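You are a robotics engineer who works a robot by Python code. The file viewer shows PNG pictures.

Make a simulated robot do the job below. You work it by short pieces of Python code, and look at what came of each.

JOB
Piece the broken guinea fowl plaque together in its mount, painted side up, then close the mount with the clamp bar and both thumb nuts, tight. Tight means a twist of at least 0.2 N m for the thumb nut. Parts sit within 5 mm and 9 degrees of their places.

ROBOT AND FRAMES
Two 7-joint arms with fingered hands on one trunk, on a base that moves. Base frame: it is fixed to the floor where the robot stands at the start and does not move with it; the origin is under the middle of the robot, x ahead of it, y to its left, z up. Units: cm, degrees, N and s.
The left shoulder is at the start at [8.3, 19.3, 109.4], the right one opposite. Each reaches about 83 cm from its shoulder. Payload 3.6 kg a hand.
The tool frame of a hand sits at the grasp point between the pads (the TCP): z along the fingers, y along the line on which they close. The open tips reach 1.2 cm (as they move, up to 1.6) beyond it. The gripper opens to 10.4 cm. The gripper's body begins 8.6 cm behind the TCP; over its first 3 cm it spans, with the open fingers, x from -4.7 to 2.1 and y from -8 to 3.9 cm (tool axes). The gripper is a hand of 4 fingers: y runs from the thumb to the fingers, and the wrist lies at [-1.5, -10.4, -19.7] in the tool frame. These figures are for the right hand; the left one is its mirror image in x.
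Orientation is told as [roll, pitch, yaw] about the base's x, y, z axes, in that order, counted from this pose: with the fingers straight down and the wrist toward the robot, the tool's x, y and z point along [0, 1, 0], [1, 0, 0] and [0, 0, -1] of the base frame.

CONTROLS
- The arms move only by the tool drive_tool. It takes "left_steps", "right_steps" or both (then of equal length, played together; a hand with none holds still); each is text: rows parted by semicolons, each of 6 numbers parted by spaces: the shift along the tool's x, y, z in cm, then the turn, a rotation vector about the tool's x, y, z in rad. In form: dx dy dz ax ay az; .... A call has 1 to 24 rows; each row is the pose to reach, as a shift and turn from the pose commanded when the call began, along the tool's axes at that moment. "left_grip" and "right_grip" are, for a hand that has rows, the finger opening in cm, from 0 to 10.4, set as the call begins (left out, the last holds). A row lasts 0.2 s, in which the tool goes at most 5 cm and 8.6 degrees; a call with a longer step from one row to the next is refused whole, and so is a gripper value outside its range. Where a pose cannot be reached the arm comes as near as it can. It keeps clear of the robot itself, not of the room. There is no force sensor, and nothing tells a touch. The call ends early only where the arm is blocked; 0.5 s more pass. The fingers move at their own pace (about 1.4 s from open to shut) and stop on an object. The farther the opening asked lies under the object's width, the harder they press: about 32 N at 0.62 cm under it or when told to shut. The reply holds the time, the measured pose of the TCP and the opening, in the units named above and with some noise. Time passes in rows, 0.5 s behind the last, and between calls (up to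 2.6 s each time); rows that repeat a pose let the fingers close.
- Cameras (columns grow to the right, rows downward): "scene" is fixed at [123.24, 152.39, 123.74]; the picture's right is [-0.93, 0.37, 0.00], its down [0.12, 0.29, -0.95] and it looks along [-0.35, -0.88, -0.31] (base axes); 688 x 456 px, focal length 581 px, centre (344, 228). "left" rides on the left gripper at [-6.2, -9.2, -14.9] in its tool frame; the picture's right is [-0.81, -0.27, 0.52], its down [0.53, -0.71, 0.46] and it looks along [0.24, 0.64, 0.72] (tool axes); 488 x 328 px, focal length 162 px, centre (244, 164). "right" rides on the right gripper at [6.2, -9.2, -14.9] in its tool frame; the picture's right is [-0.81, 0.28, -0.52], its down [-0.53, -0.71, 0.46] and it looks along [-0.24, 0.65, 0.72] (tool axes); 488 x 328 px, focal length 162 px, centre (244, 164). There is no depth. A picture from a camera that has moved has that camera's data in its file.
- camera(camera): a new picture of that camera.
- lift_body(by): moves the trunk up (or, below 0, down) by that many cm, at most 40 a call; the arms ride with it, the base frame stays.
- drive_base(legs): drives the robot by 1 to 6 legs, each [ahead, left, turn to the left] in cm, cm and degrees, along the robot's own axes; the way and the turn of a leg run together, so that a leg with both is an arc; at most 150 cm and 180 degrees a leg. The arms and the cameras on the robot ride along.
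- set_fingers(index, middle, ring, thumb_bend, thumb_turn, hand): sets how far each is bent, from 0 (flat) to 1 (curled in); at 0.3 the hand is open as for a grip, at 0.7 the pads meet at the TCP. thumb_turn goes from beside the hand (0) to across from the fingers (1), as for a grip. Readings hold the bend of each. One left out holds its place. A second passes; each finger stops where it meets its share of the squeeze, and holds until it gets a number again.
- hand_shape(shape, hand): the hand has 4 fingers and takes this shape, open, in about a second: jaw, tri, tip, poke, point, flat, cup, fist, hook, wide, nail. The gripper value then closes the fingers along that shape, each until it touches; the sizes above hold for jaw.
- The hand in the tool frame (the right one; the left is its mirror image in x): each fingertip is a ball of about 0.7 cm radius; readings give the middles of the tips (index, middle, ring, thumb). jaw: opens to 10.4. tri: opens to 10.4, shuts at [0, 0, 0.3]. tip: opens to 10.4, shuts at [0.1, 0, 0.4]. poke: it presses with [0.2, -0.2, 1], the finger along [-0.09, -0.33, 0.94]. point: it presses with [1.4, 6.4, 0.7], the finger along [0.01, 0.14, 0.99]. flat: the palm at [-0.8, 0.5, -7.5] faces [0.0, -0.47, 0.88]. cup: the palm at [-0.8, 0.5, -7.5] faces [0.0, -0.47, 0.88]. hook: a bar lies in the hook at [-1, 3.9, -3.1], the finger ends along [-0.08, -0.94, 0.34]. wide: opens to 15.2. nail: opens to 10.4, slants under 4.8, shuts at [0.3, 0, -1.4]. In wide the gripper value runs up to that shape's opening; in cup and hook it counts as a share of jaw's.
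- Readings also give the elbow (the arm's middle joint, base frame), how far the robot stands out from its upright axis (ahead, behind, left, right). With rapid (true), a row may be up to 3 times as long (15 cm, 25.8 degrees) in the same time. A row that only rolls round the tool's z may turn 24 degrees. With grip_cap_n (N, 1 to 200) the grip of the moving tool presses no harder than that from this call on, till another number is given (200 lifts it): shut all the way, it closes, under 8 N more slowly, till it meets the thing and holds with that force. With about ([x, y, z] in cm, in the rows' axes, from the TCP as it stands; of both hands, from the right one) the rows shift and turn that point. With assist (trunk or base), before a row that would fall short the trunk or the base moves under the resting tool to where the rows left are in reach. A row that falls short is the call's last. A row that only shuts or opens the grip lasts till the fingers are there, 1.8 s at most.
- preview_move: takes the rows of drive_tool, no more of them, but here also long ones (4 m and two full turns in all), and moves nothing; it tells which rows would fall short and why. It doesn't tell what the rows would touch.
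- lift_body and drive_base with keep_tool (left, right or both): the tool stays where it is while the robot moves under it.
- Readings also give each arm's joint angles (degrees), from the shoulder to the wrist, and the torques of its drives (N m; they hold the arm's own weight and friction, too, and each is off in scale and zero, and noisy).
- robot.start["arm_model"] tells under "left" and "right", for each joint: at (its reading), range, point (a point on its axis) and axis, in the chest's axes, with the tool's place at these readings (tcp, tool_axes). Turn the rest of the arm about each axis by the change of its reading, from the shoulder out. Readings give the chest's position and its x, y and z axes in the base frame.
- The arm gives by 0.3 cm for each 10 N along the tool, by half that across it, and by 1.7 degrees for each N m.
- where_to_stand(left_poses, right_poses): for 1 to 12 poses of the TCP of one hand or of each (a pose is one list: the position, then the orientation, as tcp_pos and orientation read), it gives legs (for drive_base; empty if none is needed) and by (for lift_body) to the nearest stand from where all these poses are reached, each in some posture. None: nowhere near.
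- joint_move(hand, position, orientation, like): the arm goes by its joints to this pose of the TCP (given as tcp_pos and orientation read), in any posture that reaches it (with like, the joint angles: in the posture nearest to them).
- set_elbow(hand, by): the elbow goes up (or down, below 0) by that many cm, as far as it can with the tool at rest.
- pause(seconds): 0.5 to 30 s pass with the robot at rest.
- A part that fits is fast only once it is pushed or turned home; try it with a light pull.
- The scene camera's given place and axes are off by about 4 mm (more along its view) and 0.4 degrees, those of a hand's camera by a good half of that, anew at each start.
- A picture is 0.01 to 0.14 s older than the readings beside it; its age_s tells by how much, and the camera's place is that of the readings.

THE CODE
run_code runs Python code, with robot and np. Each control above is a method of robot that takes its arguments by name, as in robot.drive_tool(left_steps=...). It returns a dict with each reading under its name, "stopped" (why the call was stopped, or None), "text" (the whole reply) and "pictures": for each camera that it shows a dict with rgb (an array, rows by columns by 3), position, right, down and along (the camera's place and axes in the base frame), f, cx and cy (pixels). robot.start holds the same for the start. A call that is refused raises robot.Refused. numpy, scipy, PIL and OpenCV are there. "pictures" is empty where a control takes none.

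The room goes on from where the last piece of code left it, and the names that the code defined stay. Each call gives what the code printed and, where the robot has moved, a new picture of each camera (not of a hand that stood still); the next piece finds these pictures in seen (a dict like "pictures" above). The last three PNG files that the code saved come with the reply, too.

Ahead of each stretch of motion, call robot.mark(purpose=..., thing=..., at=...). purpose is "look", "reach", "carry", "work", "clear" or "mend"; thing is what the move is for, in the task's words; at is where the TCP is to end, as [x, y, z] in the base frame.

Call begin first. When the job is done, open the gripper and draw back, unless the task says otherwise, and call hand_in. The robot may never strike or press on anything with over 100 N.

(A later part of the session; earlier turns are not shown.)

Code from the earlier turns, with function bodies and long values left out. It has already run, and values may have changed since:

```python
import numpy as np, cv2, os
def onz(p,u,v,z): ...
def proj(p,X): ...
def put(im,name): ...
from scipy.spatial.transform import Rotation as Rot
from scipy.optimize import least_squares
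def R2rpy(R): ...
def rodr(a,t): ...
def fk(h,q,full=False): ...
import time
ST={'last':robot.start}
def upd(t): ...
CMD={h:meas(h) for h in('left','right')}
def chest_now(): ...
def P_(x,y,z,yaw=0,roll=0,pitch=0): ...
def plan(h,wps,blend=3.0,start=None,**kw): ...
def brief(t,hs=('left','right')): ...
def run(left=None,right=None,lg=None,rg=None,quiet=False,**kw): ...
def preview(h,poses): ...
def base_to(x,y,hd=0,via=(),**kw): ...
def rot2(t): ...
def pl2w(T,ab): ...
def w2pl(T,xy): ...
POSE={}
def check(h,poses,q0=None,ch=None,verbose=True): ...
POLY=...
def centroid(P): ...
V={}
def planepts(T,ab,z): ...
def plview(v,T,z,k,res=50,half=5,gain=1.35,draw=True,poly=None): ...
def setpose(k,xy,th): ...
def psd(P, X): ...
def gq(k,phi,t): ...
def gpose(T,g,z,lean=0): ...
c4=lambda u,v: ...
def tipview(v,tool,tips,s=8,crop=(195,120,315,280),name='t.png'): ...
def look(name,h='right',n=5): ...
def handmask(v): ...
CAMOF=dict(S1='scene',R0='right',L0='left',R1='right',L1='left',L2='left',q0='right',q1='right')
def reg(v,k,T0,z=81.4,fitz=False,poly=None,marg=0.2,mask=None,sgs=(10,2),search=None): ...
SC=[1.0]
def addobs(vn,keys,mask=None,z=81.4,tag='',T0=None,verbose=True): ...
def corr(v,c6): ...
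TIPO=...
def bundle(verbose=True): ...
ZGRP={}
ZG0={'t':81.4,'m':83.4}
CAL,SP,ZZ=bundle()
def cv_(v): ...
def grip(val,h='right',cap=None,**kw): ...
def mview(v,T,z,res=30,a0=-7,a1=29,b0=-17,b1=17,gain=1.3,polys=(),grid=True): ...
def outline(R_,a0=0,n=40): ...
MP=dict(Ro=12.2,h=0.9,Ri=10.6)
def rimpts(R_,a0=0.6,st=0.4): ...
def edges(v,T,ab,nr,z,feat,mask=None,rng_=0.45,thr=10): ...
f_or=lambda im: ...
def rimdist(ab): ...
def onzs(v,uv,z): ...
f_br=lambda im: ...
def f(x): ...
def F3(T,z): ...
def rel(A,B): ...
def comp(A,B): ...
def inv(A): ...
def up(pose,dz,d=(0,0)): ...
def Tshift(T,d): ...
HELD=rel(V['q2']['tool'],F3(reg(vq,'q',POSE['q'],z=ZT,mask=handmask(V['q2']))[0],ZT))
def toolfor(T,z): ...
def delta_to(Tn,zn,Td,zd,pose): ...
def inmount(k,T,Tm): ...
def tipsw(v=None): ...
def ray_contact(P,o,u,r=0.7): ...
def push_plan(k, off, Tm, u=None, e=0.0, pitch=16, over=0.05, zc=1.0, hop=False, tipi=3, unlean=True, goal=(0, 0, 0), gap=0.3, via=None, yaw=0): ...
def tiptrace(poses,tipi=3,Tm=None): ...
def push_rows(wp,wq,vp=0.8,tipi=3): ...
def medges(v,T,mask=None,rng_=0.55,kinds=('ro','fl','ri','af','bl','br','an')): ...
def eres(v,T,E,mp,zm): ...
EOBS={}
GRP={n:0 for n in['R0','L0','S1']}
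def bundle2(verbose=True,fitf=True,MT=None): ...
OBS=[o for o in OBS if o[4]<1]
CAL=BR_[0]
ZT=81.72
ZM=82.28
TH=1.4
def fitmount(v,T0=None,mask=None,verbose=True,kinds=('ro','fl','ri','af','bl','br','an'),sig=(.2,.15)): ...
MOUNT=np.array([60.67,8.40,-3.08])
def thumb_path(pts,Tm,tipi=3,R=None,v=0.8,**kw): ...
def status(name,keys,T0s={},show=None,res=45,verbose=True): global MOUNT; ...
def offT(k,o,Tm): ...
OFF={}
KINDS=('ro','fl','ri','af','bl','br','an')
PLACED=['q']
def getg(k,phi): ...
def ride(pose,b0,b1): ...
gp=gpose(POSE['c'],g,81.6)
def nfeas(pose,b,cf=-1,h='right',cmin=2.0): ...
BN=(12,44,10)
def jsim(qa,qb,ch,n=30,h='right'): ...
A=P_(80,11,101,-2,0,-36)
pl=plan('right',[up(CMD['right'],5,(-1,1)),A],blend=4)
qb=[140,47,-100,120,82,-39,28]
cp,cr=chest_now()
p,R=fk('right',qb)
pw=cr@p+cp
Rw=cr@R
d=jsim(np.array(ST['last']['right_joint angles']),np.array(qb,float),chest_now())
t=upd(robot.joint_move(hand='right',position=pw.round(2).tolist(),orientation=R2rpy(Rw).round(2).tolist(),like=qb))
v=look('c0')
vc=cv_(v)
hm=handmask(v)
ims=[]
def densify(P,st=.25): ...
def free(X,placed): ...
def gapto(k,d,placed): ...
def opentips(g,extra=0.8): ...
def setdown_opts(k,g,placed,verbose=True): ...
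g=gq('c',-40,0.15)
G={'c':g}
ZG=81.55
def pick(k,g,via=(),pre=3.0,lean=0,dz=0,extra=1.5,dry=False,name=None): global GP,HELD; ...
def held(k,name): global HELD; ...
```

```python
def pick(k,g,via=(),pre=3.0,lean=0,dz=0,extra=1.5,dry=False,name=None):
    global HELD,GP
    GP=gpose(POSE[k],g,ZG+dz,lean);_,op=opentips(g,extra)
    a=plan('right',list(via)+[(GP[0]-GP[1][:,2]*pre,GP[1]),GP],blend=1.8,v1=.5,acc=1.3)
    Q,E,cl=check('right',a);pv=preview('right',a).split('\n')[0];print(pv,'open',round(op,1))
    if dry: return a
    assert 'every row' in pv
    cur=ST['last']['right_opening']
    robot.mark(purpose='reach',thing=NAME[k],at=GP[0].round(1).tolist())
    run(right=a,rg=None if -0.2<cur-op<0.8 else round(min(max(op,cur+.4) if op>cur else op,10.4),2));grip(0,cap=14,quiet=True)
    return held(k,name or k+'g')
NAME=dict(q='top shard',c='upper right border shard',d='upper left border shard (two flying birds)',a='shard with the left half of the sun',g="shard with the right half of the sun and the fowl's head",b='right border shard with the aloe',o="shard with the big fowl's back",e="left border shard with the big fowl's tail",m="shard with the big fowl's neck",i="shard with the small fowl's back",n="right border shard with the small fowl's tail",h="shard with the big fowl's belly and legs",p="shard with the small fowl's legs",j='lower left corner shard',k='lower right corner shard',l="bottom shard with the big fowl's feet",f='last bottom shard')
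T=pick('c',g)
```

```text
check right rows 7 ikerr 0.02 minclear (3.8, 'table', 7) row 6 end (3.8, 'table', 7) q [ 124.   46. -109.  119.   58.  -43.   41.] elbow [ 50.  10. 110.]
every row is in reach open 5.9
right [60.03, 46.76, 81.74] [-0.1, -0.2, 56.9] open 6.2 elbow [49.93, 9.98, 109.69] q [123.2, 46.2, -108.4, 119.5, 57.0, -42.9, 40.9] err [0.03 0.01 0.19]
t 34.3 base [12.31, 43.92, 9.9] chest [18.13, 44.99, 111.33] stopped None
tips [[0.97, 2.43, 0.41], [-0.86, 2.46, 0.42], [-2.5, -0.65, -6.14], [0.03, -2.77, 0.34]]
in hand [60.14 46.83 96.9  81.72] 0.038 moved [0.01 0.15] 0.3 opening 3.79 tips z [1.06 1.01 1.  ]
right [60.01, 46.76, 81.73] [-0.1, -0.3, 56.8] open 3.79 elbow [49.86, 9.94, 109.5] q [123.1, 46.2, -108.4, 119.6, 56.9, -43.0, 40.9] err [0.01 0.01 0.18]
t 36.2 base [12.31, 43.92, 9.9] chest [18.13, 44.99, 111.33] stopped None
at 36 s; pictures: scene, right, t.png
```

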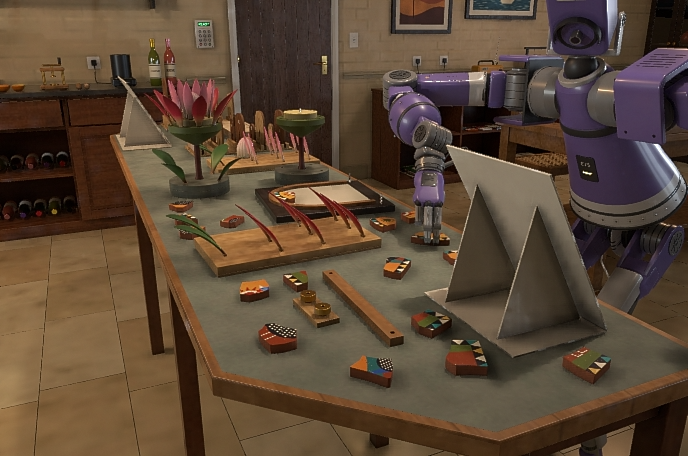

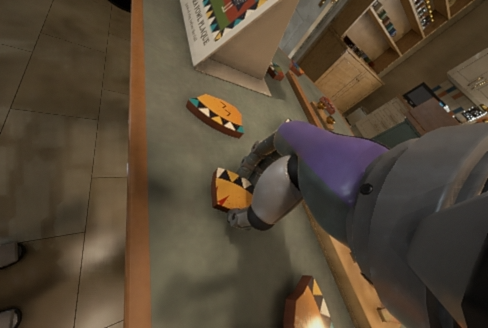

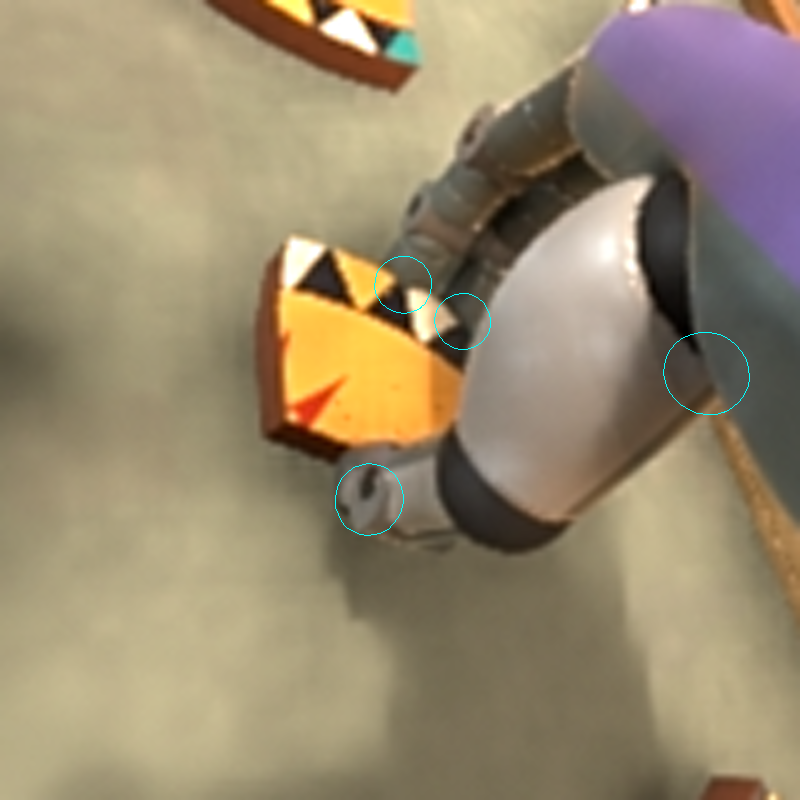

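```python
def blendR(A,B,f): return Rot.from_rotvec(Rot.from_matrix(B@A.T).as_rotvec()*f).as_matrix()@A
def yawof(R): return float(np.degrees(np.arctan2(R[1,1],R[0,1])))
def hover_look(k,name,off):
    global HOV
    v=look(name);CAMOF[name]='right';vc=cv_(v);hm=handmask(v);Tm,n=fitmount(vc,mask=hm,kinds=KINDS)
    pred=comp(v['tool'],HELD);Tp=np.r_[pred[0][:2],np.degrees(np.arctan2(pred[1][1,0],pred[1][0,0]))];zc=(pred[0]+pred[1]@np.r_[centroid(POLY[k]),0])[2]
    T,x,c=reg(vc,k,Tp,z=zc,mask=hm);print('hover: pred',inmount(k,Tp,Tm),'seen',inmount(k,T,Tm),round(c,3),'height',round(zc-ZM-TH,2),'opening',ST['last']['right_opening'],'want',off)
    hm2=hm.copy();cv2.fillPoly(hm2,[cv2.convexHull(np.r_[proj(vc,planepts(T,POLY[k],zc)),proj(vc,planepts(T,POLY[k],zc-TH))].round().astype(np.int32))],1)
    for j in PLACED:
        Tj,x,cj=reg(vc,j,offT(j,OFF[j],Tm),z=ZM+TH,mask=hm2,sgs=(5,2))
        if cj<.3: print('   ',j,inmount(j,Tj,Tm),round(cj,2),'was',OFF[j])
    HOV=(T if c<.35 else Tp,zc,Tm);return HOV
def carry(k,off,via,lift=5.5,hov=1.2,above=4.0,dry=False):
    sd=toolfor(offT(k,off,MOUNT),ZM+TH);c0=CMD['right'];y0=yawof(c0[1]);y1=yawof(sd[1])
    wps=([up(c0,lift)] if lift else [])+[P_(*p) for p in via]+[up(sd,above),up(sd,hov)]
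    pl=plan('right',wps,blend=2.5,v0=1.2,v1=.7);check('right',pl);pv=preview('right',pl).split('\n')[0];print(pv,'set-down',sd[0],round(y0),'->',round(y1))
    if dry: return pl
    assert 'every row' in pv
    robot.mark(purpose='carry',thing=NAME[k],at=sd[0].round(1).tolist());run(right=pl)
    return hover_look(k,k+'h',off)
off=(-3.1,0.4,0)
carry('c',off,[(62,32,89,28),(70,12,89,-22)])
```

```text
check right rows 17 ikerr 0.02 minclear (3.7, 'mount', 7) row 16 end (3.7, 'mount', 7) q [ 129.   70. -109.   83.   56.  -65.   78.] elbow [ 41.   1. 111.]
every row is in reach set-down [76.8   2.44 83.69] 57 -> -43
right [76.64, 2.42, 84.84] [-0.2, -0.4, -43.3] open 3.71 elbow [40.82, 0.56, 110.22] q [123.2, 70.2, -102.9, 83.1, 54.4, -66.2, 77.6] err [-0.16 -0.02 -0.05]
t 40.1 base [12.31, 43.92, 9.9] chest [18.04, 44.9, 111.81] stopped None
mount [60.63  8.45 -3.14] {'ro': (86, 0.02), 'fl': (60, 0.01), 'af': (25, 0.01), 'br': (26, -0.05)}
hover: pred [-3.21  0.34 -0.06] seen [-3.3   0.29 -0.46] 0.035 height 1.15 opening 3.71 want (-3.1, 0.4, 0)
    q [ 0.32 -0.08 -0.1 ] 0.03 was [ 0.33 -0.05  0.02]
at 40 s; pictures: scene, right
```

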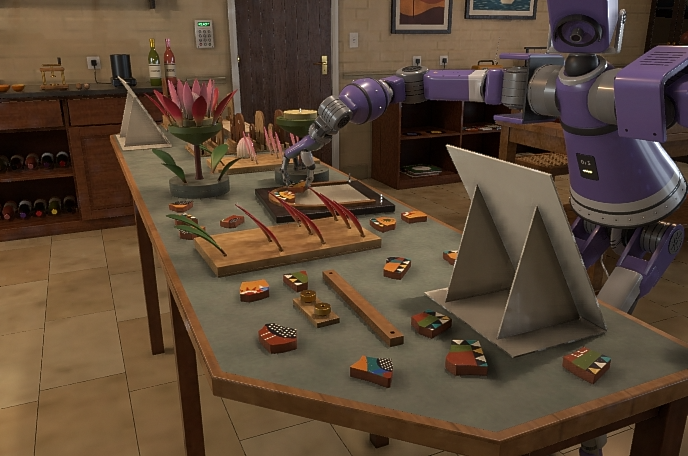

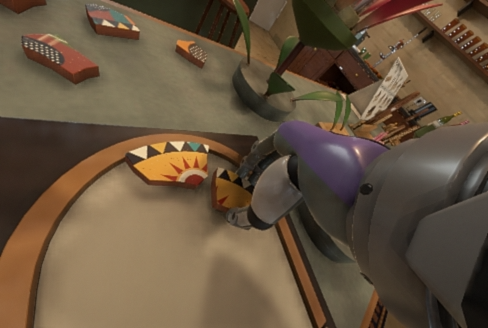

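```python
def setdown(k,off,op,dz=0.08):
    global MOUNT
    T,zc,Tm=HOV;MOUNT=np.r_[(Tm[:2]+MOUNT[:2])/2 if np.linalg.norm(Tm[:2]-MOUNT[:2])<.2 else Tm[:2],(Tm[2]+MOUNT[2])/2]
    tg=delta_to(T,zc,offT(k,off,Tm),ZM+TH+dz,CMD['right'])
    run(right=plan('right',[tg],v=.8,v1=.45));grip(op,quiet=True);brief(None,['right'])
    Tm,o=status(k+'s',k,{k:off});print('tips',np.c_[w2pl(Tm,tipsw()[:,:2]),tipsw()[:,2]-ZM][[3,0,1]].round(2).tolist());return Tm,o[k][0]
Tm,oc=setdown('c',off,5.1)
```

```text
right [77.01, 2.46, 83.85] [-0.3, -0.4, -42.7] open 3.71 elbow [41.08, 0.96, 109.81] q [121.8, 69.5, -103.1, 82.1, 54.0, -64.6, 77.8] err [ 0.01 -0.08  0.03]
t 40.9 base [12.31, 43.92, 9.9] chest [18.04, 44.9, 111.81] stopped None
tips [[0.89, 3.17, 0.35], [-0.77, 3.26, 0.41], [-2.53, -0.75, -5.61], [-0.04, -3.44, 0.37]]
right [76.94, 2.42, 83.83] [-0.3, -0.4, -42.8] open 5.07 elbow [41.18, 0.58, 110.02] q [121.9, 69.6, -103.0, 82.1, 54.0, -64.6, 77.8] err [-0.06 -0.12  0.01]
t 42.3 base [12.31, 43.92, 9.9] chest [18.03, 44.9, 111.81] stopped None
mount [60.66  8.32 -3.17] {'ro': (85, 0.03), 'fl': (64, -0.01), 'af': (25, 0.01), 'br': (26, -0.04)}
c [-3.13  0.36 -0.02] 0.039
tips [[13.91, -2.83, 1.16], [19.59, -6.33, 1.22], [18.6, -7.67, 1.17]]
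at 42 s; pictures: scene, right
```

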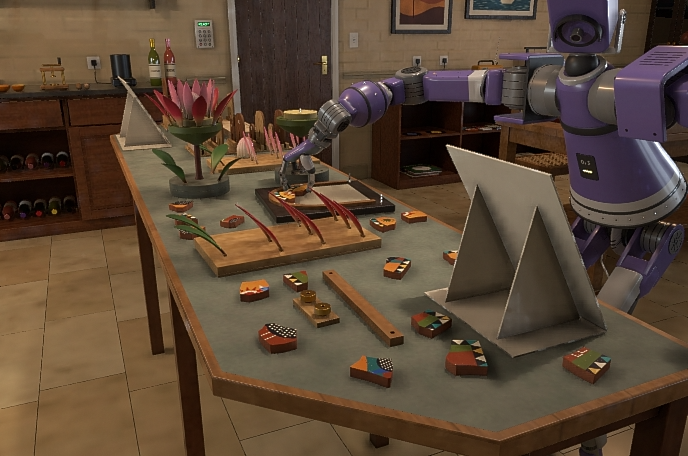

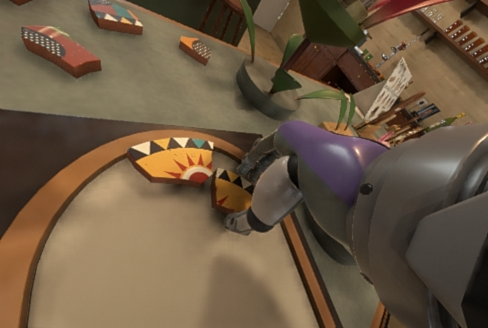

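```python
def do_push(k,off,Tm,goal,dry=False,retreat=None,name=None,show=None,vp=.8,**kw):
    kw.setdefault('zc',1.0);kw.setdefault('over',.1)
    wp,wq,u=push_plan(k,off,Tm,goal=goal,**kw);pl=push_rows(wp,wq,vp,kw.get('tipi',3));pl.append(pl[-1])
    if retreat:
        e=pl[-1];uw=rot2(Tm[2])@u;pl+=plan('right',[up(e,0.25,-.4*uw),up(e,retreat,-.6*retreat*uw)],start=e,blend=.4,v0=.6)
    check('right',pl);pv=preview('right',pl).split('\n')[0];print(pv)
    if dry: tiptrace(pl,Tm=Tm);return pl
    assert 'every row' in pv
    robot.mark(purpose='work',thing=NAME[k]+': slide it into its place',at=wq[-1][0].round(1).tolist());run(right=pl)
    ks=PLACED+([k] if k not in PLACED else []);c=centroid(POLY[k])
    Tm,o=status(name or k+'p',ks,{k:goal},show=show or (c[0]-8,c[0]+8,c[1]-9,c[1]+13));print('thumb',w2pl(Tm,tipsw()[3,:2]),tipsw()[3,2]-ZM)
    for j,(x,cc) in o.items():
        if cc<.3: OFF[j]=x
    return Tm,o
Tm,o=do_push('c',oc,Tm,(0.25,-0.12,0),pitch=16)
```

```text
push c ball [13.03 -4.77] -> [16.51 -5.27] contact angle -33 thumb now [13.91 -2.83] err [-0.05 -0.11  0.  ]
check right rows 12 ikerr 0.01 minclear (2.8, 'mount', 8) row 3 end (2.8, 'mount', 8) q [ 120.   70. -106.   86.   34.  -62.   92.] elbow [ 41.   0. 109.]
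every row is in reach
right [79.2, 0.34, 84.63] [-0.2, -15.9, -42.6] open 5.18 elbow [40.88, 0.42, 109.13] q [118.0, 70.2, -102.9, 85.3, 33.5, -62.5, 90.8] err [-0.08  0.22  0.05]
t 45.1 base [12.31, 43.92, 9.9] chest [18.02, 44.92, 111.81] stopped None
mount [60.67  8.24 -3.12] {'ro': (72, 0.02), 'fl': (65, -0.02), 'af': (16, -0.02)}
q [ 0.29  0.06 -0.16] 0.071
c [-0.05 -0.48 -2.86] 0.032
thumb [16.48 -4.72] 1.1173493569626771
at 45 s; pictures: scene, right, o1.png
```

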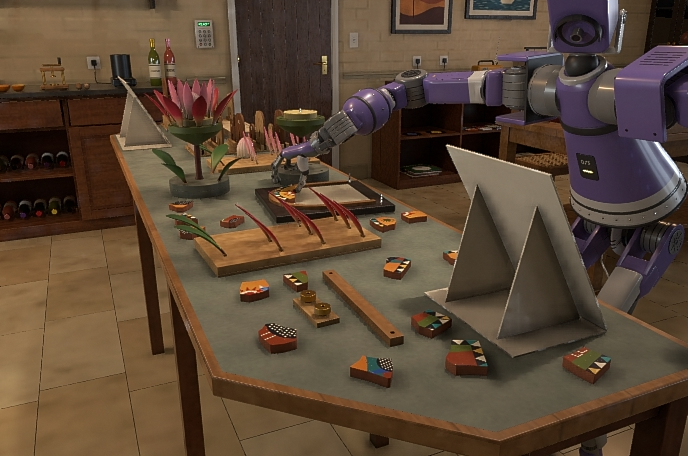

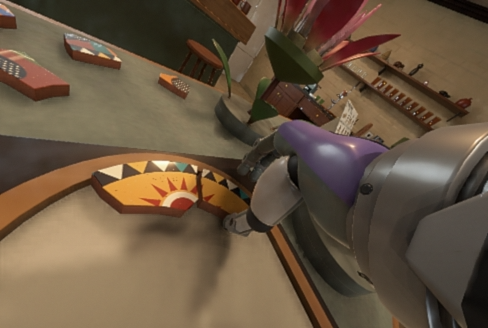

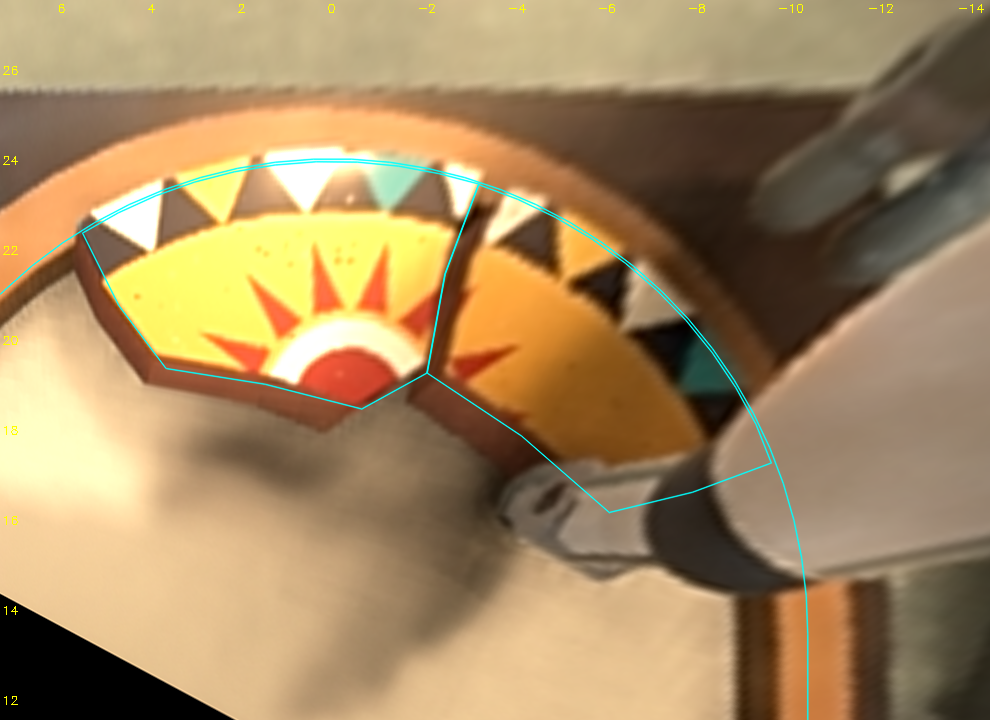

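```python
MOUNT=np.array([60.65,8.33,-3.13])
def thumb_abs(pts,Tm,tipi=3,R=None,v=0.8,err=(0,0,0.05),blend=.25):
    pc,Rc=CMD['right'];tl=np.array(ST['last']['right_fingertips'][tipi]);R=Rc if R is None else R
    wp=[(np.r_[pl2w(Tm,p[:2]),ZM+p[2]]-err,R) for p in pts]
    return [(p-R_@tl,R_) for p,R_ in plan('right',wp,blend=blend,start=(pc+Rc@tl,Rc),v=v,v0=.6,v1=.25,acc=.4)]
pl=thumb_abs([(15.5,-5.2,1.05),(14.95,-6.6,1.05),(15.3,-7.8,1.05),(16.02,-7.55,1.05)],MOUNT,v=1.1);pl+=[pl[-1]]
e=pl[-1];pl+=plan('right',[up(e,0.3,(-.4,0)),up(e,4,(-2.5,1.5))],start=e,blend=.5,v0=.5)
tiptrace(pl);check('right',pl);print(preview('right',pl))
run(right=pl);PLACED=['q','c']
Tm,o=status('cq','qc',show=(12,28,-12,10))
```

```text
[[15.9, -5.1, 1.0], [21.3, -8.6, 2.8], [20.3, -10.0, 2.8]]
[[15.2, -5.9, 1.0], [20.7, -9.3, 2.8], [19.7, -10.7, 2.7]]
[[15.0, -6.8, 1.0], [20.4, -10.3, 2.8], [19.5, -11.6, 2.7]]
[[15.2, -7.6, 1.0], [20.7, -11.0, 2.8], [19.7, -12.4, 2.7]]
[[15.7, -7.7, 1.0], [21.1, -11.1, 2.8], [20.1, -12.5, 2.7]]
[[16.0, -7.6, 1.0], [21.5, -11.0, 2.8], [20.5, -12.4, 2.7]]
[[16.0, -7.6, 1.0], [21.5, -11.0, 2.8], [20.5, -12.4, 2.7]]
[[15.3, -7.4, 1.9], [20.7, -10.8, 3.7], [19.7, -12.2, 3.6]]
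[[14.2, -6.7, 3.7], [19.6, -10.2, 5.5], [18.7, -11.5, 5.5]]
[[13.4, -6.2, 5.0], [18.9, -9.7, 6.8], [17.9, -11.0, 6.7]]
check right rows 10 ikerr 0.01 minclear (2.8, 'mount', 8) row 0 end (6.8, 'mount', 8) q [ 122.   78. -101.   95.   35.  -67.   87.] elbow [ 37.  -2. 110.]
every row is in reach
right fingertips at the last pose, as now bent (base frame): [[79.0, -2.4, 89.0], [77.8, -3.6, 89.0], [72.7, -1.2, 93.7], [73.7, 1.4, 87.3]]
right [75.94, -0.78, 88.48] [-0.2, -16.0, -42.6] open 5.03 elbow [37.31, -1.63, 110.24] q [125.2, 78.2, -104.0, 95.2, 35.2, -67.2, 86.7] err [-0.12  0.1  -0.04]
t 47.7 base [12.31, 43.92, 9.9] chest [18.12, 45.01, 111.61] stopped None
mount [60.62  8.47 -2.98] {'ro': (84, 0.03), 'fl': (73, 0.02), 'af': (18, 0.0), 'br': (38, -0.06)}
q [ 0.34 -0.1  -0.39] 0.049
c [ 0.3  -0.25 -0.12] 0.028
at 48 s; pictures: scene, right, o1.png
```

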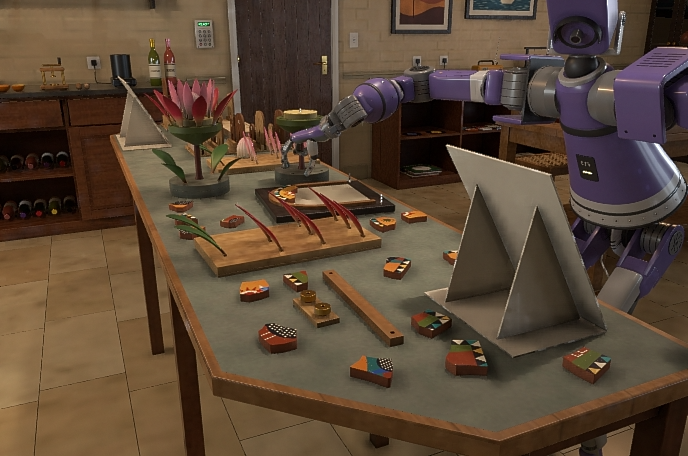

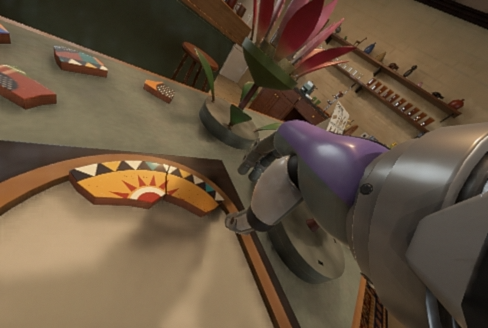

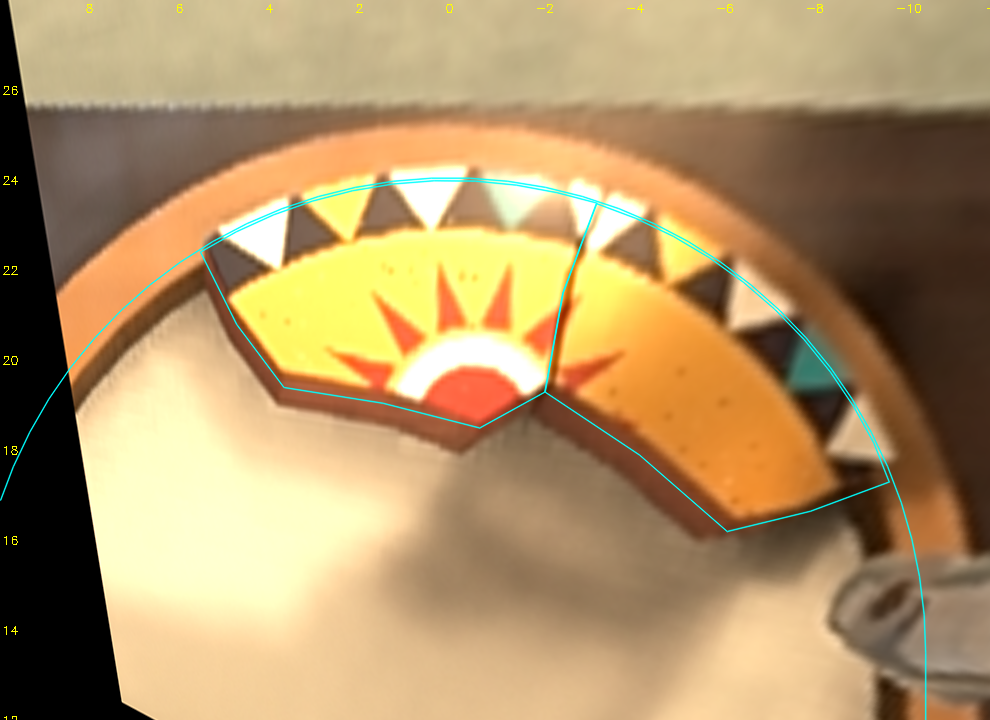

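```python
for k in'qc': OFF[k]=o[k][0]
for phi in(-108,-114,-120):
    for t_ in(-.3,0,.3):
        g=gq('d',phi,t_);print(phi,t_,round(g['cost']),g['ang'],round(g['w'],2))
g=gq('d',-114,0);G['d']=g
pick('d',g,via=[P_(70,14,91,-15),P_(62,42,90,45)],dry=True);
```

```text
-108 -0.3 15 [-6.  6. -2.] 5.24
-108 0 17 [-12.   6.  -2.] 5.19
-108 0.3 18 [-12.   6.  -2.] 5.12
-114 -0.3 16 [-6.  4.  4.] 5.23
-114 0 15 [-6. 12.  4.] 5.17
-114 0.3 16 [-6. 12.  4.] 5.09
-120 -0.3 15 [ 0. 10. 10.] 5.25
-120 0 20 [ 0. 10. 10.] 5.2
-120 0.3 24 [-3. 18. 10.] 5.14
check right rows 20 ikerr 0.01 minclear (3.8, 'card', 7) row 18 end (3.8, 'card', 7) q [ 119.   24. -103.  102.   68.  -42.   26.] elbow [ 54.  21. 108.]
every row is in reach open 6.8
at 48 s; pictures: scene
```

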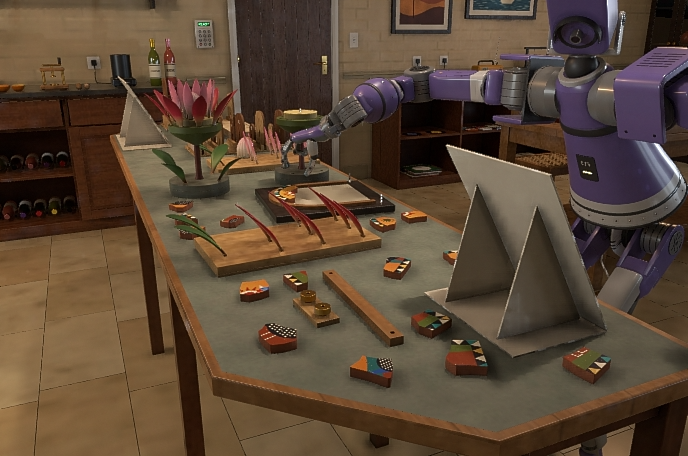

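```python
ZG=81.47
g=gq('d',-114,-0.1);G['d']=g
T=pick('d',g,via=[P_(70,14,91,-15),P_(62,42,90,45)])
off=(-3.05,-1.1,0)
carry('d',off,[(60,44,88.5,30),(63,26,89.5,-30),(70,16,89,-90)],dry=True);
```

```text
check right rows 20 ikerr 0.01 minclear (3.8, 'table', 7) row 19 end (3.8, 'table', 7) q [ 119.   25. -103.  102.   68.  -42.   25.] elbow [ 54.  21. 108.]
every row is in reach open 6.8
right [59.67, 59.45, 81.53] [0.0, -0.3, 71.4] open 6.63 elbow [53.74, 21.27, 107.73] q [118.0, 24.4, -102.0, 101.1, 68.8, -42.2, 24.2] err [0.12 0.04 0.06]
t 52.1 base [12.31, 43.92, 9.9] chest [18.01, 44.93, 111.77] stopped None
tips [[0.94, 2.69, 0.44], [-0.75, 2.83, 0.44], [-2.48, -0.69, -5.71], [0.02, -3.26, 0.37]]
in hand [  59.37   59.22 -174.15   81.72] 0.033 moved [-0.05 -0.14] 0.7 opening 4.44 tips z [0.83 0.79 0.79]
right [59.65, 59.4, 81.54] [0.0, -0.3, 71.4] open 4.44 elbow [53.71, 20.98, 107.78] q [118.0, 24.4, -102.0, 101.3, 68.7, -42.2, 24.3] err [ 0.1  -0.01  0.07]
t 53.6 base [12.31, 43.92, 9.9] chest [18.01, 44.91, 111.77] stopped None
check right rows 28 ikerr 0.01 minclear (3.5, 'mount', 7) row 27 end (3.5, 'mount', 7) q [ 118.   38.  -96.   53.   69. -111.  140.] elbow [ 52.  14. 109.]
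right hand would fall short: row 13, 14 (row 13: the arm is stretched; short by 1.2 cm and 132.0 degrees; another posture of the arm reaches the last pose; with assist the robot looks for a place from which the rows are in reach) set-down [75.27 13.14 83.5 ] 71 -> -118
at 54 s; pictures: scene, right, t.png
```

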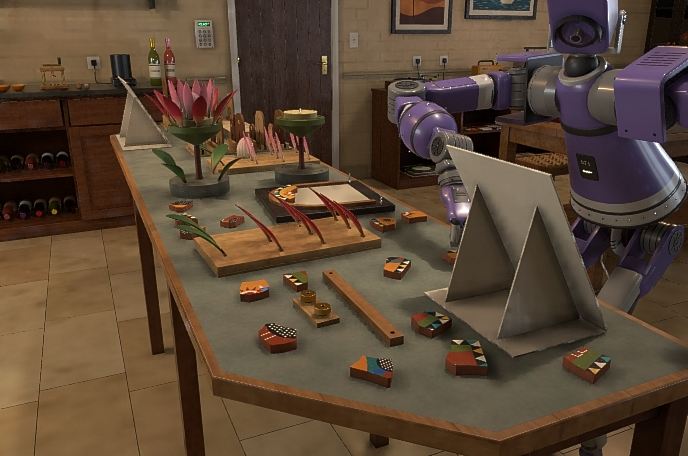

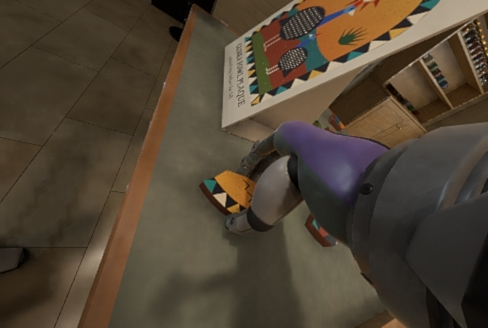

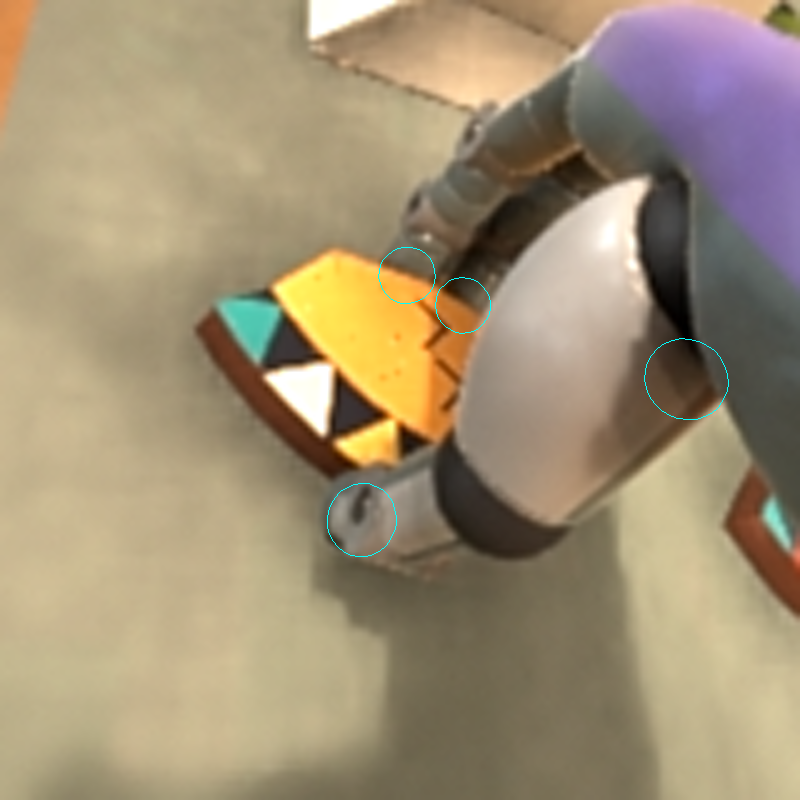

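```python
def rows_txt(base,poses):
    p0,R0_=base;prev=np.zeros(3);out=[]
    for p,R in poses:
        rv=Rot.from_matrix(R0_.T@R).as_rotvec();n=np.linalg.norm(rv)
        if n>1e-6:
            alt=rv*(1-2*np.pi/n)
            if np.linalg.norm(alt-prev)<np.linalg.norm(rv-prev): rv=alt
        prev=rv;out.append(' '.join('%.4f'%x for x in np.r_[R0_.T@(p-p0),rv]))
    return ';'.join(out)
carry('d',off,[(60,44,88.5,30),(63,26,89.5,-30),(70,16,89,-90)])
```

```text
check right rows 28 ikerr 0.01 minclear (3.5, 'mount', 7) row 27 end (3.5, 'mount', 7) q [ 118.   38.  -96.   53.   69. -111.  140.] elbow [ 52.  14. 109.]
every row is in reach set-down [75.27 13.14 83.5 ] 71 -> -118
right [75.04, 13.2, 84.65] [-0.2, -0.3, -117.5] open 4.13 elbow [51.66, 14.33, 109.89] q [123.4, 37.8, -106.6, 53.8, 77.4, -107.4, 141.0] err [-0.23  0.06 -0.05]
t 60.3 base [12.31, 43.92, 9.9] chest [18.1, 44.96, 111.51] stopped None
mount [60.59  8.14 -2.85] {'ro': (113, 0.02), 'fl': (42, 0.07), 'ri': (43, -0.01), 'af': (53, 0.24), 'an': (3, 0.07), 'bl': (53, 0.09)}
hover: pred [-3.2  -0.93 -0.2 ] seen [-3.42 -0.93 -0.72] 0.039 height 1.15 opening 4.13 want (-3.05, -1.1, 0)
    q [ 0.07 -0.17 -0.37] 0.03 was [ 0.34 -0.1  -0.39]
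    c [ 0.02 -0.32 -0.32] 0.02 was [ 0.3  -0.25 -0.12]
at 60 s; pictures: scene, right
```

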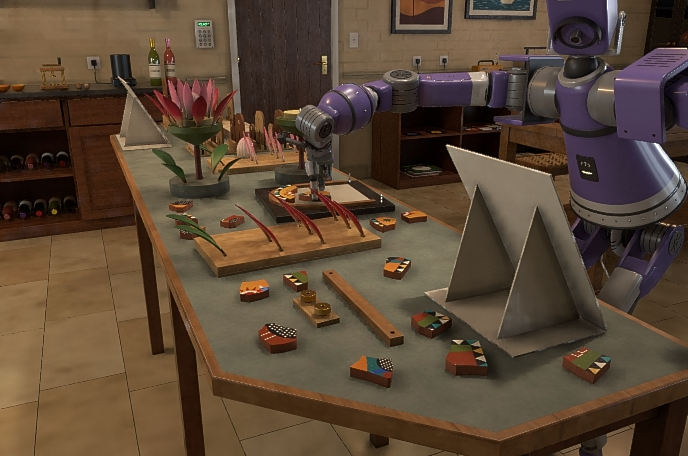

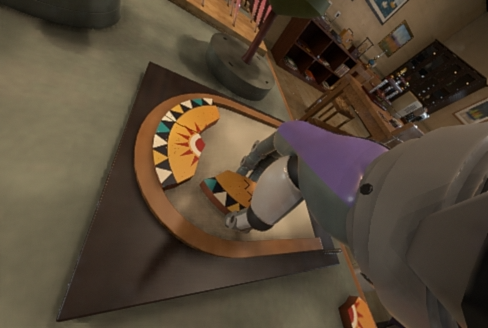

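```python
MP['st']=0.0
def eres(v,T,E,mp,zm):
    R={}
    for k,uv in E.items():
        ab=w2pl(T,onzs(v,uv,zm+(mp['h'] if k in('ro','ri') else 0 if k=='fl' else -mp.get('st',0)))[:,:2])
        R[k]={'ro':lambda:rimdist(ab)-mp['Ro'],'fl':lambda:rimdist(ab)-mp['Ri']+mp.get('bf',0),'ri':lambda:rimdist(ab)-mp['Ri'],'af':lambda:ab[:,0]-mp['af'],'an':lambda:mp['an']-ab[:,0],'bl':lambda:ab[:,1]-mp['bw'],'br':lambda:-ab[:,1]-mp['bw']}[k]()
    return R
def fullmask(name,heldk=None):
    v=V[name];hm=handmask(v)
    return hm
for n in['q6','ch','cs','cp','cq','dh']:
    vv=cv_(V[n]);Tm_,_=fitmount(vv,mask=handmask(V[n]),verbose=False);EOBS[n]=medges(vv,Tm_,handmask(V[n]),.45)
    if n!='q6': GRP[n]=2
for n in['c0','cg','dg']: GRP[n]=2
Tq={'q':offT('q',(.2,0,0),MOUNT),'c':offT('c',(.2,-.2,0),MOUNT)}
for n in['q6','ch','cs','cq','dh']: addobs(n,'q',handmask(V[n]),z=83.7,tag='6',T0=Tq)
for n in['cq','dh']: addobs(n,'c',handmask(V[n]),z=83.7,tag='6',T0=Tq)
addobs('c0','cd',handmask(V['c0']),z=ZT,T0={k:np.r_[SP[k][:2]-rot2(SP[k][2])@centroid(POLY[k]),SP[k][2]] for k in'cd'});addobs('cg','d',handmask(V['cg']),z=ZT);addobs('ch','np',handmask(V['ch']),z=ZT)
ZGRP.update(q6='m',c6='m')
import re
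def bundle2(verbose=True):
    cams=['scene','left','right'];vns=sorted({o[0] for o in OBS}|set(EOBS));ks=sorted({o[1] for o in OBS});zs=['t','m'];gs=sorted({GRP.get(n,1) for n in vns}-{1})
    sp0=[]
    for k in ks:
        o=[o for o in OBS if o[1]==k][0];W=np.array([onz(V[o[0]],*u,ZG0[ZGRP.get(k,'t')]) for u in o[3]]);d=W[0]-W[1];sp0+=[*W.mean(0)[:2],np.degrees(np.arctan2(d[1],d[0]))]
    mk_=['Ro','h','Ri','af','bw','an','bf','st']
    x0=[np.concatenate([CAL[c] for c in cams]),np.zeros(6*len(vns)),sp0,np.r_[MOUNT,ZM,[MP.get(k,0) for k in mk_]],[ZT,ZM+TH],[1.0,1.0],np.zeros(3*len(gs))];ix=np.cumsum([0]+[len(a) for a in x0]);x0=np.concatenate(x0)
    def un(x): return [x[a:b] for a,b in zip(ix[:-1],ix[1:])]
    def f(x,det=False):
        cc,vv,sp_,mm,zz,sc,gg=un(x);cc=cc.reshape(3,6);vv=vv.reshape(-1,6);sp_=sp_.reshape(-1,3);mp=dict(zip(mk_,mm[4:]));gg=gg.reshape(-1,3)
        Vc={};R=[];D=[]
        for i,n in enumerate(vns):
            q=corr(V[n],cc[cams.index(CAMOF[n])]+vv[i])
            if CAMOF[n]=='right': q['f']=q['f']*sc[1]
            if GRP.get(n,1)!=1 and CAMOF[n]!='scene':
                g_=gg[gs.index(GRP[n])];Rz=rodr(np.array([0,0,1.]),np.radians(g_[2]));pv=np.array([60,20,0.])
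                q['position']=Rz@(q['position']-pv)+pv+[g_[0],g_[1],0]
                for a in('right','down','along'): q[a]=Rz@q[a]
            Vc[n]=q
        for vn,k,ab,uv,c in OBS:
            T=sp_[ks.index(k)];e=proj(Vc[vn],np.c_[ab*sc[0]@rot2(T[2]).T+T[:2],np.full(4,zz[zs.index(ZGRP.get(k,'t'))])])-uv;R.append(e.ravel()/(0.3+3*c));D.append((vn,k,e.mean(0)))
        for vn,E in EOBS.items():
            hz=Vc[vn]['position'][2]-82
            for k,e in eres(Vc[vn],mm[:3],E,mp,mm[3]).items(): R.append(e/(hz/160*0.5*max(1,np.sqrt(len(e)/6))));D.append((vn,k,np.array([np.median(e)*10])))
        for vn,X,uv in TIPO[:2]: e=proj(Vc[vn],X)-uv;R.append(e/.7);D.append((vn,'tip',e))
        R+= [cc[0]/[.4,.4,.8,.4,.4,.4],cc[1]/[.22,.22,.35,.22,.22,.22],cc[2]/[.22,.22,.35,.22,.22,.22],(sc-1)/[.01,.005],(gg/[.1,.1,.1]).ravel(),[(zz[1]-mm[3]-1.4)/.15,mp['bf']/.1,(mp['an']+4.35)/.3,mp['st']/.2]]
        for i,n in enumerate(vns): R.append(vv[i]/(1e-3 if CAMOF[n]=='scene' else np.array([.06,.06,.06,.1,.1,.1])))
        return D if det else np.concatenate(R)
    so=least_squares(f,x0,loss='soft_l1',x_scale='jac',max_nfev=14);cc,vv,sp_,mm,zz,sc,gg=un(so.x);sd=un(np.sqrt(np.diag(np.linalg.inv(so.jac.T@so.jac))))
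    if verbose:
        print('cams',cc.reshape(3,6),'\nsd',sd[0].reshape(3,6)[2]);print('z',zz,sd[4],'scale,f',sc*1000,sd[5]*1000,'cost',so.cost,len(so.fun));print('mount',mm[:4],dict(zip(mk_,mm[4:].round(2).tolist())),sd[3],'stands',gg)
        print([(a,b,e.round(1).tolist()) for a,b,e in f(so.x,True) if np.abs(e).max()>.6]);print({n:vv.reshape(-1,6)[i].round(2).tolist() for i,n in enumerate(vns) if n[0] in 'cd'})
    return dict(zip(cams,cc.reshape(3,6))),dict(zip(ks,sp_.reshape(-1,3))),zz,mm,dict(zip(mk_,mm[4:])),sc
t0=time.time();BR_=bundle2();print(time.time()-t0)
for k in('q6','c6'): x=BR_[1][k];print(k,w2pl(BR_[3][:3],x[:2])-centroid(POLY[k[0]]),x[2]-BR_[3][2])
```

```text
q6 q [82.64  7.78 -2.99 83.46] 0.04 scale 0.985
ch q [82.49  7.85 -3.16 83.41] 0.028 scale 0.982
cs q [82.45  7.76 -3.2  83.51] 0.029 scale 0.988
cq q [82.47  7.86 -3.29 83.6 ] 0.045 scale 0.994
dh q [81.94  7.82 -3.19 83.53] 0.022 scale 0.99
cq c [80.22  1.34 -2.83 83.57] 0.026 scale 0.992
dh c [79.65  1.22 -2.92 83.43] 0.018 scale 0.983
c0 c [60.38 46.91 96.77 81.51] 0.021 scale 0.993
c0 d [  59.62   59.49 -174.71   81.59] 0.023 scale 0.996
cg d [  59.61   59.51 -174.36   81.48] 0.022 scale 0.984
ch n [108.95  11.3  -69.92  81.34] 0.052 scale 0.979
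ch p [ 99.09  16.85 153.88  80.79] 0.22 scale 0.951
cams [[-0.01 -0.13  0.31  0.08 -0.01  0.26]
 [-0.03 -0.02 -0.5   0.05  0.03 -0.11]
 [ 0.09 -0.   -0.63  0.01  0.03  0.2 ]] 
sd [0.08 0.06 0.09 0.06 0.07 0.07]
z [81.93 84.04] [0.12 0.12] scale,f [ 991.76 1000.59] [3.76 2.32] cost 226.79419662350568 3351
mount [60.56  8.42 -3.21 82.55] {'Ro': 12.12, 'h': 0.82, 'Ri': 10.51, 'af': 27.09, 'bw': 14.52, 'an': -4.53, 'bf': 0.07, 'st': 0.32} [0.05 0.06 0.1  0.12 0.03 0.03 0.02 0.04 0.03 0.08 0.03 0.04] stands [ 0.   -0.01 -0.    0.03  0.02 -0.04]
[('dh', 'af', [1.7]), ('q1', 'tip', [-0.9, -0.4]), ('q1', 'tip', [-0.8, 0.0])]
{'c0': [-0.0, -0.03, 0.01, 0.04, 0.01, 0.02], 'cg': [-0.01, 0.02, 0.01, -0.03, -0.01, -0.01], 'ch': [0.03, 0.01, 0.01, 0.03, 0.02, 0.0], 'cp': [-0.02, 0.0, -0.0, -0.01, -0.05, -0.01], 'cq': [0.04, -0.02, 0.03, -0.0, 0.11, 0.02], 'cs': [-0.05, 0.02, 0.0, 0.0, -0.07, -0.05], 'dh': [-0.05, 0.06, 0.03, -0.04, 0.01, 0.12]}
36.06168723106384
q6 [0.15 0.03] -0.221589063361737
c6 [ 0.13 -0.02] 0.024161757502345615
at 60 s; pictures: none, as the robot has not moved
```

```python
CAL=BR_[0];ZT=81.92;ZM=82.55;TH=1.48;MOUNT=BR_[3][:3].copy();MP.update(BR_[4]);SC[0]=0.992;ZG=81.6
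for k,x in BR_[1].items():
    if k in POSE and k not in 'qcd': setpose(k,x[:2],x[2])
OFF['q']=np.array([.15,.03,-.2]);OFF['c']=np.array([.13,-.02,0])
def medges(v,T,mask=None,rng_=0.55,kinds=('ro','fl','ri','af','bl','br','an')):
    out={};cp=w2pl(T,v['position'][:2]);hz=v['position'][2]-ZM;zb=ZM-MP['st']
    if 'ro' in kinds:
        ab,nr=rimpts(MP['Ro']);sl=((ab-cp)*nr).sum(1)/hz;ok=(sl>-0.02)|(sl<-0.25)
        out['ro']=edges(v,T,ab[ok],nr[ok],ZM+MP['h'],f_or,mask,rng_)
    ab,nr=rimpts(MP['Ri']);sl=((ab-cp)*nr).sum(1)/hz;fr=np.ones(len(ab),bool)
    for j in PLACED: fr&=psd(POLY[j],ab)[0]>2
    if 'fl' in kinds and ((sl>.3)&fr).sum()>3: out['fl']=edges(v,T,ab[(sl>.3)&fr],nr[(sl>.3)&fr],ZM,f_br,mask,rng_)
    if 'ri' in kinds and ((sl<-.03)&fr).sum()>3: out['ri']=edges(v,T,ab[(sl<-.03)&fr],nr[(sl<-.03)&fr],ZM+MP['h'],lambda im:im[...,2],mask,rng_)
    g_=lambda im:-im[...,1];a=np.arange(-3.5,26,.5);b=np.arange(-13.5,13.6,.5)
    if 'af' in kinds and cp[0]<MP['af']-4:
        bb=b[np.abs(b)>(7 if (MP['af']-cp[0])/hz>.7 else -1)];out['af']=edges(v,T,np.c_[bb*0+MP['af'],bb],np.tile([1.,0],(len(bb),1)),zb,g_,mask,rng_)
    if 'an' in kinds and cp[0]>MP['an']+4: out['an']=edges(v,T,np.c_[b*0+MP['an'],b],np.tile([-1.,0],(len(b),1)),zb,g_,mask,rng_)
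    if 'bl' in kinds and cp[1]<MP['bw']-4: out['bl']=edges(v,T,np.c_[a,a*0+MP['bw']],np.tile([0,1.],(len(a),1)),zb,g_,mask,rng_)
    if 'br' in kinds and cp[1]>-MP['bw']+4 and (cp[1]+MP['bw'])/hz<1.4: out['br']=edges(v,T,np.c_[a,a*0-MP['bw']],np.tile([0,-1.],(len(a),1)),zb,g_,mask,rng_)
    return {k:e for k,e in out.items() if len(e)>2}
T=reg(cv_(V['dg']),'d',POSE['d'],z=ZT,mask=handmask(V['dg']))[0];HELD=rel(V['dg']['tool'],F3(T,ZT))
off=(-3.15,-1.15,0)
hover_look('d','dh',off)
put(mview(cv_(V['dh']),HOV[2],ZM,35,-6,28,-15,16,polys=[outline(10.51)],gain=1.6),'o1.png')
```

```text
mount [60.53  8.28 -3.13] {'ro': (113, 0.05), 'fl': (29, 0.05), 'ri': (26, 0.06), 'an': (3, 0.18)}
hover: pred [-3.13 -0.86  0.04] seen [-3.37 -0.86 -0.49] 0.039 height 1.0 opening 4.13 want (-3.15, -1.15, 0)
    q [ 0.14  0.05 -0.21] 0.02 was [ 0.15  0.03 -0.2 ]
    c [ 0.13 -0.02  0.06] 0.02 was [ 0.13 -0.02  0.  ]
at 60 s; pictures: o1.png
```

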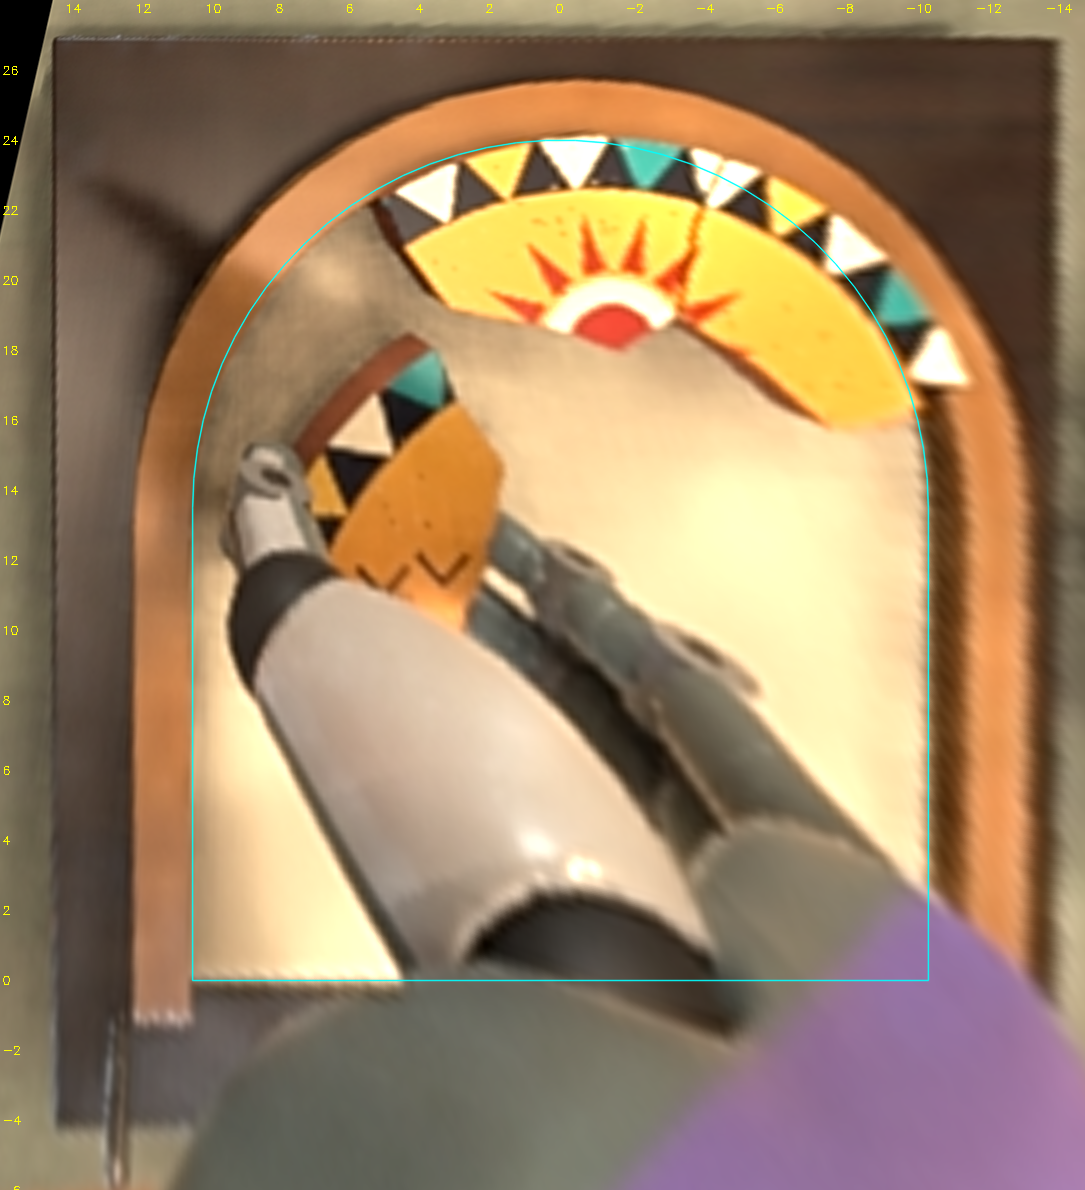

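```python
Tm,od=setdown('d',off,5.8,dz=0.03)
do_push('d',od,Tm,(0.12,0.08,0),pitch=16,hop=True,zc=0.88,yaw=35,dry=True);
```

```text
right [75.33, 13.01, 83.64] [-0.2, -0.4, -117.0] open 4.13 elbow [52.12, 14.5, 109.35] q [122.3, 37.4, -106.6, 52.6, 76.9, -106.1, 140.1] err [-0.14  0.18 -0.09]
t 61.0 base [12.31, 43.92, 9.9] chest [18.11, 44.96, 111.51] stopped None
tips [[0.89, 3.63, 0.46], [-0.81, 3.59, 0.42], [-2.46, -0.74, -5.7], [0.04, -3.71, 0.38]]
right [75.36, 13.05, 83.77] [-0.1, -0.4, -117.0] open 6.01 elbow [51.68, 14.21, 109.62] q [122.3, 37.5, -106.6, 52.7, 76.8, -106.1, 140.2] err [-0.11  0.22  0.04]
t 62.3 base [12.31, 43.92, 9.9] chest [18.1, 44.96, 111.51] stopped None
mount [60.63  8.22 -3.11] {'ro': (113, 0.03), 'fl': (26, 0.02), 'ri': (32, 0.03), 'an': (4, 0.1)}
d [-3.07 -1.07 -0.72] 0.036
tips [[15.98, 8.99, 0.81], [13.78, 1.94, 0.78], [12.25, 2.66, 0.83]]
push d ball [10.76  4.39] -> [14.06  5.53] contact angle 5 thumb now [15.98  8.99] err [-0.12  0.22  0.03]
check right rows 15 ikerr 0.02 minclear (3.1, 'mount', 8) row 7 end (3.1, 'mount', 8) q [ 128.   47. -118.   80.   55.  -99.  127.] elbow [ 50.   9. 111.]
every row is in reach
[[15.9, 8.6, 2.7], [13.9, 1.6, 2.7], [12.3, 2.3, 2.7]]
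[[15.0, 7.8, 2.7], [13.7, 0.5, 3.1], [12.0, 1.1, 3.1]]
[[14.0, 6.9, 2.7], [13.5, -0.4, 3.4], [11.8, -0.0, 3.4]]
[[13.0, 6.1, 2.7], [13.3, -1.2, 3.8], [11.6, -1.0, 3.8]]
[[12.0, 5.2, 2.7], [13.1, -1.9, 4.2], [11.4, -1.9, 4.2]]
[[11.1, 4.5, 2.7], [12.9, -2.4, 4.5], [11.2, -2.6, 4.5]]
[[10.6, 4.1, 2.0], [12.8, -2.7, 4.0], [11.1, -3.0, 4.0]]
[[10.6, 4.1, 0.8], [12.8, -2.7, 2.8], [11.1, -3.0, 2.8]]
[[11.3, 4.3, 0.8], [13.5, -2.5, 2.8], [11.8, -2.7, 2.8]]
[[12.0, 4.6, 0.8], [14.2, -2.2, 2.8], [12.5, -2.5, 2.8]]
[[12.8, 4.8, 0.8], [14.9, -2.0, 2.8], [13.3, -2.2, 2.8]]
[[13.4, 5.0, 0.8], [15.6, -1.7, 2.8], [13.9, -2.0, 2.8]]
[[13.9, 5.2, 0.8], [16.1, -1.6, 2.8], [14.4, -1.9, 2.8]]
[[14.2, 5.3, 0.8], [16.4, -1.5, 2.8], [14.7, -1.7, 2.8]]
[[14.2, 5.3, 0.8], [16.4, -1.5, 2.8], [14.7, -1.7, 2.8]]
at 62 s; pictures: scene, right
```

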